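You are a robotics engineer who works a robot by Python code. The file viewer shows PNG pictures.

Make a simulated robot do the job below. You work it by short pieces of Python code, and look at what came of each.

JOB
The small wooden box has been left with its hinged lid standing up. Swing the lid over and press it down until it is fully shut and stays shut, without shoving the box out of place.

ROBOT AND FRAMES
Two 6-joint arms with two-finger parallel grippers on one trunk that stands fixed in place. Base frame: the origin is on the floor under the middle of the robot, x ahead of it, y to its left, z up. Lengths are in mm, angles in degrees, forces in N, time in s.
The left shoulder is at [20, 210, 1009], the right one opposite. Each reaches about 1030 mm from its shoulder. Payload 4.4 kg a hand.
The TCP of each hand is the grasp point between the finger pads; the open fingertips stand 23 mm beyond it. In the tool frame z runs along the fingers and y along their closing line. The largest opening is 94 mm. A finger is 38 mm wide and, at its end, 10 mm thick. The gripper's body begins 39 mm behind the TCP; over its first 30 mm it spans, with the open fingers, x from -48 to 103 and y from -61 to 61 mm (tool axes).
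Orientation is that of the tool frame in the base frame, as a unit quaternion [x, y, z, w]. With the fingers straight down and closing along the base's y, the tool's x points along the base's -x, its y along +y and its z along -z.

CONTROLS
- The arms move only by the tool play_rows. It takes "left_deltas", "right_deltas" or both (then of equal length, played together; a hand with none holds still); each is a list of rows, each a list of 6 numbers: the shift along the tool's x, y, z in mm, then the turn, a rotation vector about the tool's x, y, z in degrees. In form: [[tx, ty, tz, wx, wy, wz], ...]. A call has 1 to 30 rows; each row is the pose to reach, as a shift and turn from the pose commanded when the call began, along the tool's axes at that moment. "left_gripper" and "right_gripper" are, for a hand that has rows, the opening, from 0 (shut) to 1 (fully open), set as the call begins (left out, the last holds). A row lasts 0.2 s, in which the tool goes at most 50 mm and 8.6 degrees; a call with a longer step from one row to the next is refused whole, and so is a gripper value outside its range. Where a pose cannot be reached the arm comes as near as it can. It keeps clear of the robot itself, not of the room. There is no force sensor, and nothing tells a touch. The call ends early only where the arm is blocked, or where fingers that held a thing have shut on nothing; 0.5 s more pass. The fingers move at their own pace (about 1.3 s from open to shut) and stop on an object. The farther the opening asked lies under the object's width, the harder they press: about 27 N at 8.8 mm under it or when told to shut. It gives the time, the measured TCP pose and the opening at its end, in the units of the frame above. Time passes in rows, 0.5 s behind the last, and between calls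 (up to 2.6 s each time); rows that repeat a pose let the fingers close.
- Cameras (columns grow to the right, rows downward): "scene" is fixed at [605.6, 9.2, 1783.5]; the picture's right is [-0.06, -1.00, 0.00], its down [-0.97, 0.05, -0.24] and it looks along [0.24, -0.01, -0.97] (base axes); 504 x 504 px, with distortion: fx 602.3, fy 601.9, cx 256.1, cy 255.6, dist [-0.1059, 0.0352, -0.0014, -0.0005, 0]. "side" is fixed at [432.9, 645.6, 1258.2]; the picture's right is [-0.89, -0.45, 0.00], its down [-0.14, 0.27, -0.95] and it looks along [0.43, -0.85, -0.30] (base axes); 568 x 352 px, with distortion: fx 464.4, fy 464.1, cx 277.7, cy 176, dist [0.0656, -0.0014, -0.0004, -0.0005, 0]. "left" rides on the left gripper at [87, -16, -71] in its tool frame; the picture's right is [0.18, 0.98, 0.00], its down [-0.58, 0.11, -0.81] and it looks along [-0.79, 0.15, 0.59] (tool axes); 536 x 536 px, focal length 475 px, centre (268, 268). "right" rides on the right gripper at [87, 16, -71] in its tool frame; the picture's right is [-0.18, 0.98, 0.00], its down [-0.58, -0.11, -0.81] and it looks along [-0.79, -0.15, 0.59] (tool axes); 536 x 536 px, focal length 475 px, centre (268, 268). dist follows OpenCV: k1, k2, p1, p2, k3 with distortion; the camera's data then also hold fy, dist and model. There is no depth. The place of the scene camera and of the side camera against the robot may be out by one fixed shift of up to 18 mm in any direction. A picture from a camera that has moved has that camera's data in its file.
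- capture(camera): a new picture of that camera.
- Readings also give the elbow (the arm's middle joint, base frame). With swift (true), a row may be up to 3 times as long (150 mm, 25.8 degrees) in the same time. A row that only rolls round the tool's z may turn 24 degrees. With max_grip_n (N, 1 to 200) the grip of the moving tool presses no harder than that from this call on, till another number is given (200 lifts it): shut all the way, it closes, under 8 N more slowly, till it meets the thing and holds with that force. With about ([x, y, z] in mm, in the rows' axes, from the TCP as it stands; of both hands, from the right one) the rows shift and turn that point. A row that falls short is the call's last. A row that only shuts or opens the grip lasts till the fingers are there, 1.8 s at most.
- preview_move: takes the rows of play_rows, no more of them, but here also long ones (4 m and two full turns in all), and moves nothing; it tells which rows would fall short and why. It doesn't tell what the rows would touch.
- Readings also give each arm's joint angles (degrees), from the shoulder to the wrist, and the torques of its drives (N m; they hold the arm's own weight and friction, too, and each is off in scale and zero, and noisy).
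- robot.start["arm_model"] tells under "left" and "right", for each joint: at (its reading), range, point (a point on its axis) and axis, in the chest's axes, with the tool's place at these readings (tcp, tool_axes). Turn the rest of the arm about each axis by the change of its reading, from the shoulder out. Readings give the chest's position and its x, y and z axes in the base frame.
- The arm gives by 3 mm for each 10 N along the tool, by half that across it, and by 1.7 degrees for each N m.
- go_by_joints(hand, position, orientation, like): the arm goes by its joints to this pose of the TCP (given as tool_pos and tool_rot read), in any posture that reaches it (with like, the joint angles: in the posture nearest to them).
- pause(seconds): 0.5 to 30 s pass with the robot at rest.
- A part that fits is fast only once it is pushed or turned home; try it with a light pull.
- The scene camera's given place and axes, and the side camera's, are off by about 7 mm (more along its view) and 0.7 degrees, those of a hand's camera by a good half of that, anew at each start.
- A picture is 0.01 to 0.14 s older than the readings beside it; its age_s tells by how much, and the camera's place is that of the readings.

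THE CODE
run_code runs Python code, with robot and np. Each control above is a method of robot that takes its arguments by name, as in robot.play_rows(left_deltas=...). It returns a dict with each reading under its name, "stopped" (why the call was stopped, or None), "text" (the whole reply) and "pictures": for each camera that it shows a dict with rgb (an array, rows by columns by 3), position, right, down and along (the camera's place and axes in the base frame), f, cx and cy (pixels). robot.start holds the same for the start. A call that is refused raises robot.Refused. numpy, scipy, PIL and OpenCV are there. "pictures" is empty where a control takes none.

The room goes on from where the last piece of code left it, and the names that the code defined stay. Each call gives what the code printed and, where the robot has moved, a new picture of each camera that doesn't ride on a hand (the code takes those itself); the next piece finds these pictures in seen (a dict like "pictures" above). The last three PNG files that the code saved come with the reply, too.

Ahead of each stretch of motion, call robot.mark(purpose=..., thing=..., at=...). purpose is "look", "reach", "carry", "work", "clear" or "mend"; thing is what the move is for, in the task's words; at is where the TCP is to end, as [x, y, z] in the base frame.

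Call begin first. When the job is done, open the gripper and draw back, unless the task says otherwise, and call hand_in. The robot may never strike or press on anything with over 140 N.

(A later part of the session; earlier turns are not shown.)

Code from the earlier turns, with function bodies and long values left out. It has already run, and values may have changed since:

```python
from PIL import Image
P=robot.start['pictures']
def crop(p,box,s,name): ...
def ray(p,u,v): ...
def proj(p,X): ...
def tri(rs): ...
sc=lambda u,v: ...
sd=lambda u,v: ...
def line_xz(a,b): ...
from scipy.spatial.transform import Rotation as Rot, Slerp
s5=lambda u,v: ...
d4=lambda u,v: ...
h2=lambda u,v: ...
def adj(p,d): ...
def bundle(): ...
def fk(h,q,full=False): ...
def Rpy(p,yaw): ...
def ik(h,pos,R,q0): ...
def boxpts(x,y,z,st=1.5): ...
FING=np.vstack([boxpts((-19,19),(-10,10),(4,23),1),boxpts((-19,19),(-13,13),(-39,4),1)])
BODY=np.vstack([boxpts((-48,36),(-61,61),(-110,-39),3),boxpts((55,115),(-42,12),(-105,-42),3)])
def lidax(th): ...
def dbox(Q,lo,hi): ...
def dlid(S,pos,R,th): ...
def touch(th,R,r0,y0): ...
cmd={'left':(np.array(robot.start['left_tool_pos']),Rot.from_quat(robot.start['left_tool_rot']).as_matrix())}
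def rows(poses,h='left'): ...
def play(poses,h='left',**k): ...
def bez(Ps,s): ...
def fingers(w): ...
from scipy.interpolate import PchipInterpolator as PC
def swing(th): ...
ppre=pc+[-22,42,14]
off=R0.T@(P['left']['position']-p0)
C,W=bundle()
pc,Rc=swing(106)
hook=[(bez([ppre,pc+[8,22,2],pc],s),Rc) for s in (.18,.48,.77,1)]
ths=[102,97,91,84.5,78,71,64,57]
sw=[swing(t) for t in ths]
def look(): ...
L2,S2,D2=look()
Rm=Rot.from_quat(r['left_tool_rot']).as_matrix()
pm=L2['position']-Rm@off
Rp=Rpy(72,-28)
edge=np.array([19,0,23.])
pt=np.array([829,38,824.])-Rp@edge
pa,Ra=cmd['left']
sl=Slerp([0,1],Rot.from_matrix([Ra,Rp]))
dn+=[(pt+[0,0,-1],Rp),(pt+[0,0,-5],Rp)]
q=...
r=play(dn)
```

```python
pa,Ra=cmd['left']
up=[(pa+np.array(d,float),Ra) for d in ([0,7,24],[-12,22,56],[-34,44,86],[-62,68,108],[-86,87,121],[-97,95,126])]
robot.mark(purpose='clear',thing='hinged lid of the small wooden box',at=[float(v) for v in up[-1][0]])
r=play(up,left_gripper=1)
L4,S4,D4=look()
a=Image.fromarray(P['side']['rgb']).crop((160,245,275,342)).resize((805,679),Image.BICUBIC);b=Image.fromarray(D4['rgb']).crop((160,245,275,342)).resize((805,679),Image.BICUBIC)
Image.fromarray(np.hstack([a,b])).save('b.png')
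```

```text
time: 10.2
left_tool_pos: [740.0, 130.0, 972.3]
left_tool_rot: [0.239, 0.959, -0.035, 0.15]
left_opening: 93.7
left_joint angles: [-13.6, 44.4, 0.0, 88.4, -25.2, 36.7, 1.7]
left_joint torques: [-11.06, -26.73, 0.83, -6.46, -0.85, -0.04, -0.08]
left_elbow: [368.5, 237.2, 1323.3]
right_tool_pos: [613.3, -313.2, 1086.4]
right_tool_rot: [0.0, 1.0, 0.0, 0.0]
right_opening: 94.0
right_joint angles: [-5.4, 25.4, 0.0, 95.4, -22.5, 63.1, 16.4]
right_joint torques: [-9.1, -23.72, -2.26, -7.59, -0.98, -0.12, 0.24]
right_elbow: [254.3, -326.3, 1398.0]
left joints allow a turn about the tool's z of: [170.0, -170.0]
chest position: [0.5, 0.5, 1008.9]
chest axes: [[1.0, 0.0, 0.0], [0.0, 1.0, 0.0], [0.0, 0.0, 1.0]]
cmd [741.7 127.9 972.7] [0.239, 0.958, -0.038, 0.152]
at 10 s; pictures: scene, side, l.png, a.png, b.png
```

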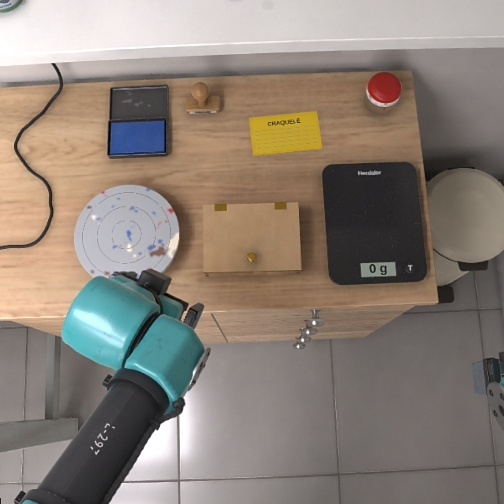

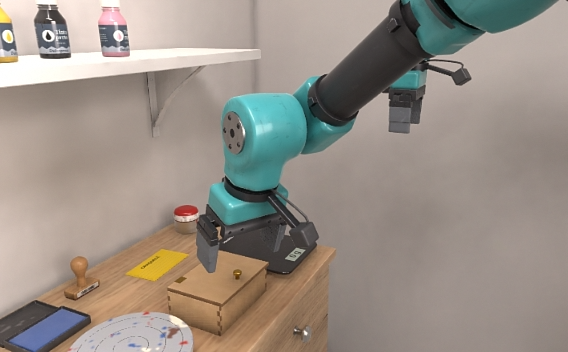

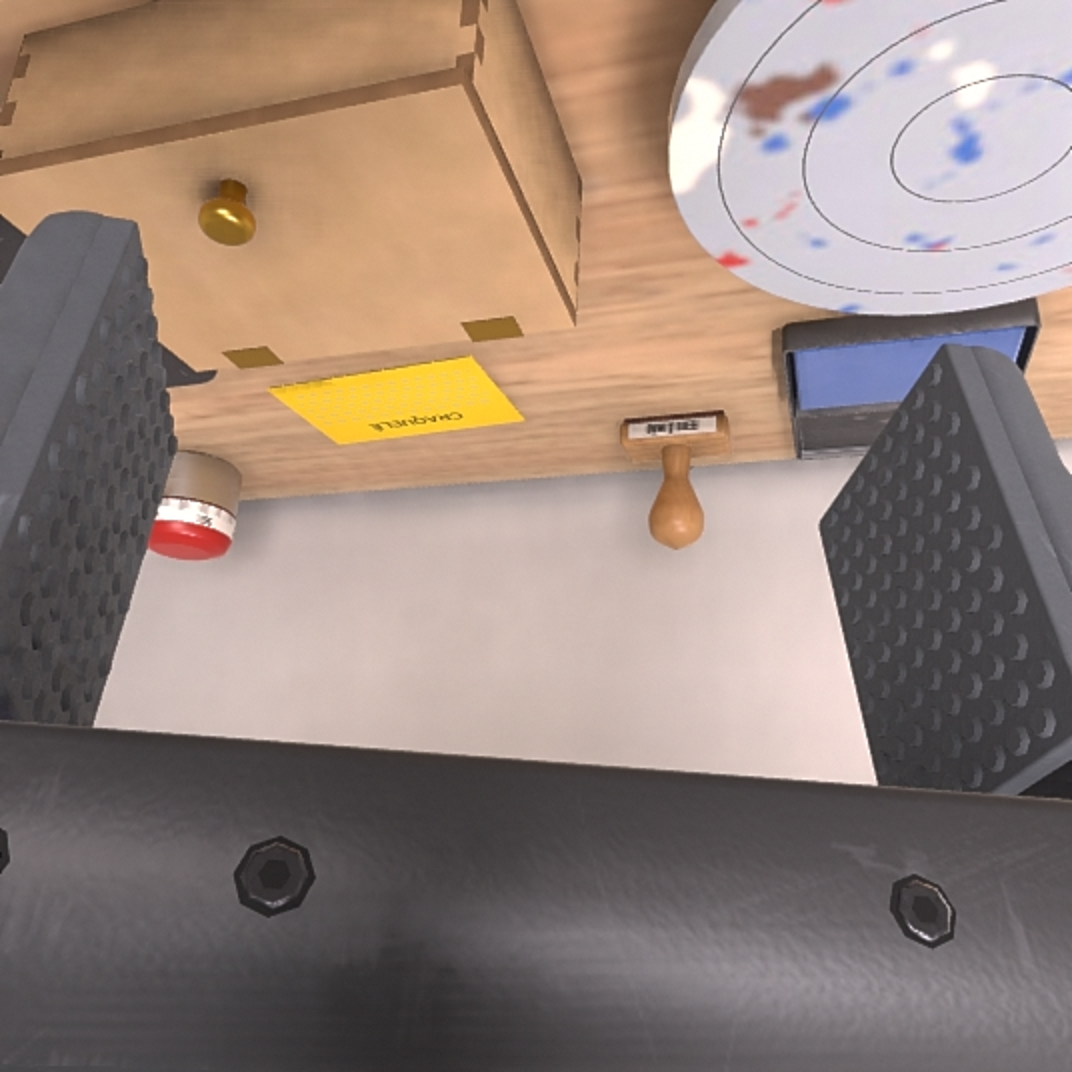

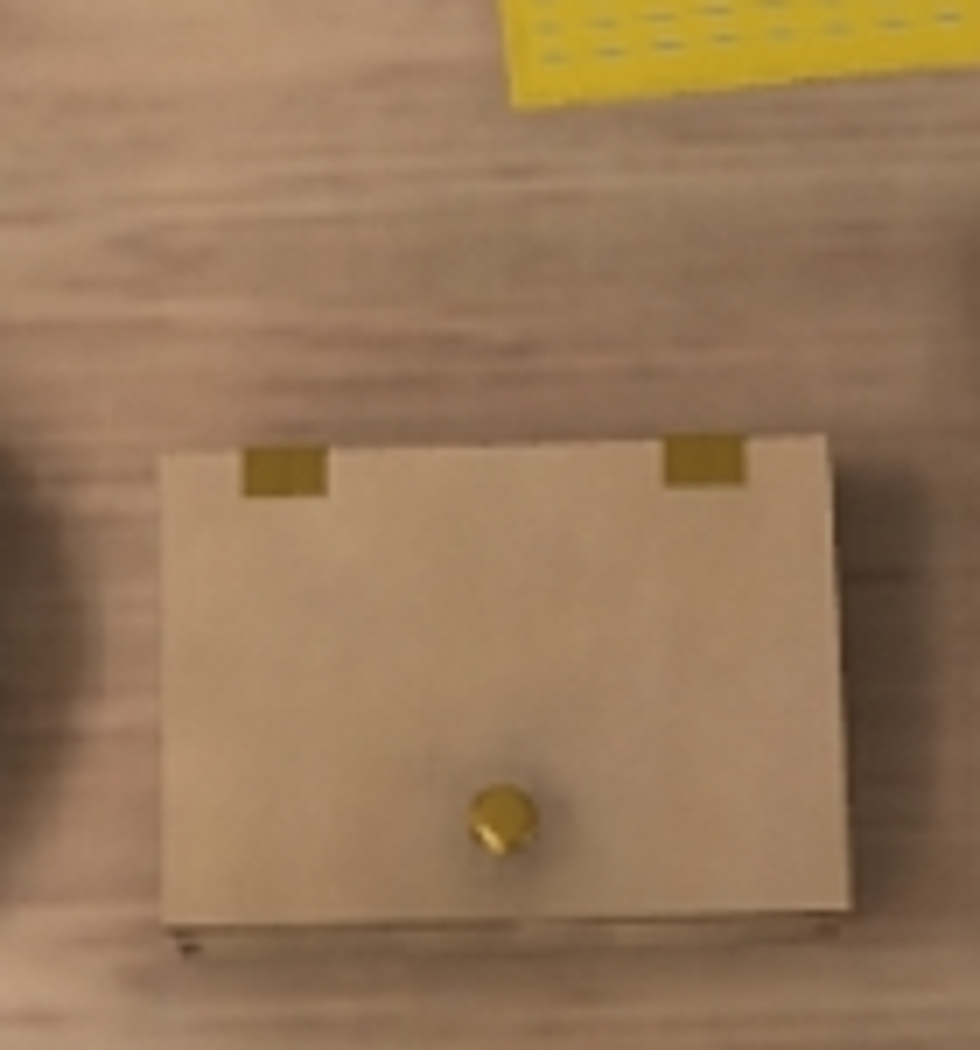

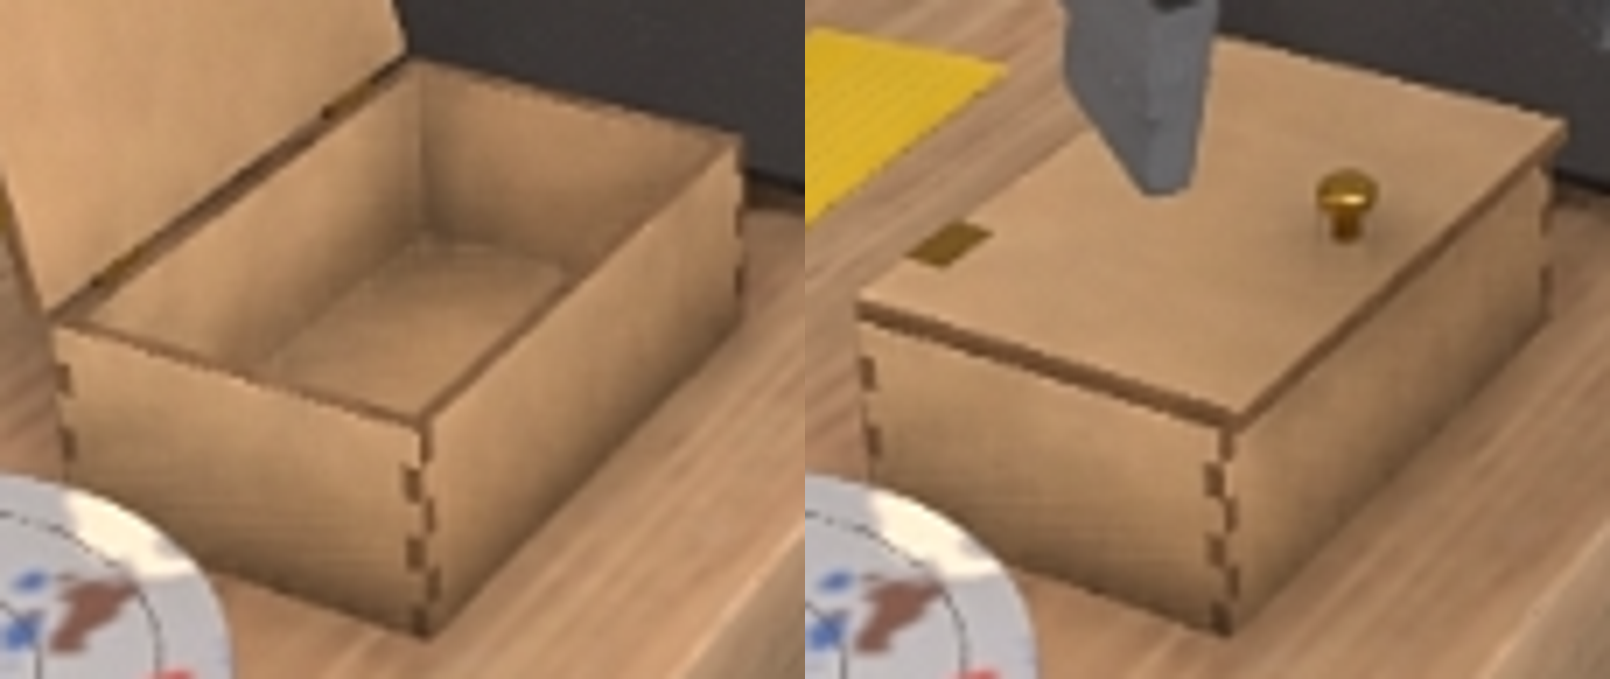

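Request:
hand_in()

```text
Handed in.
```

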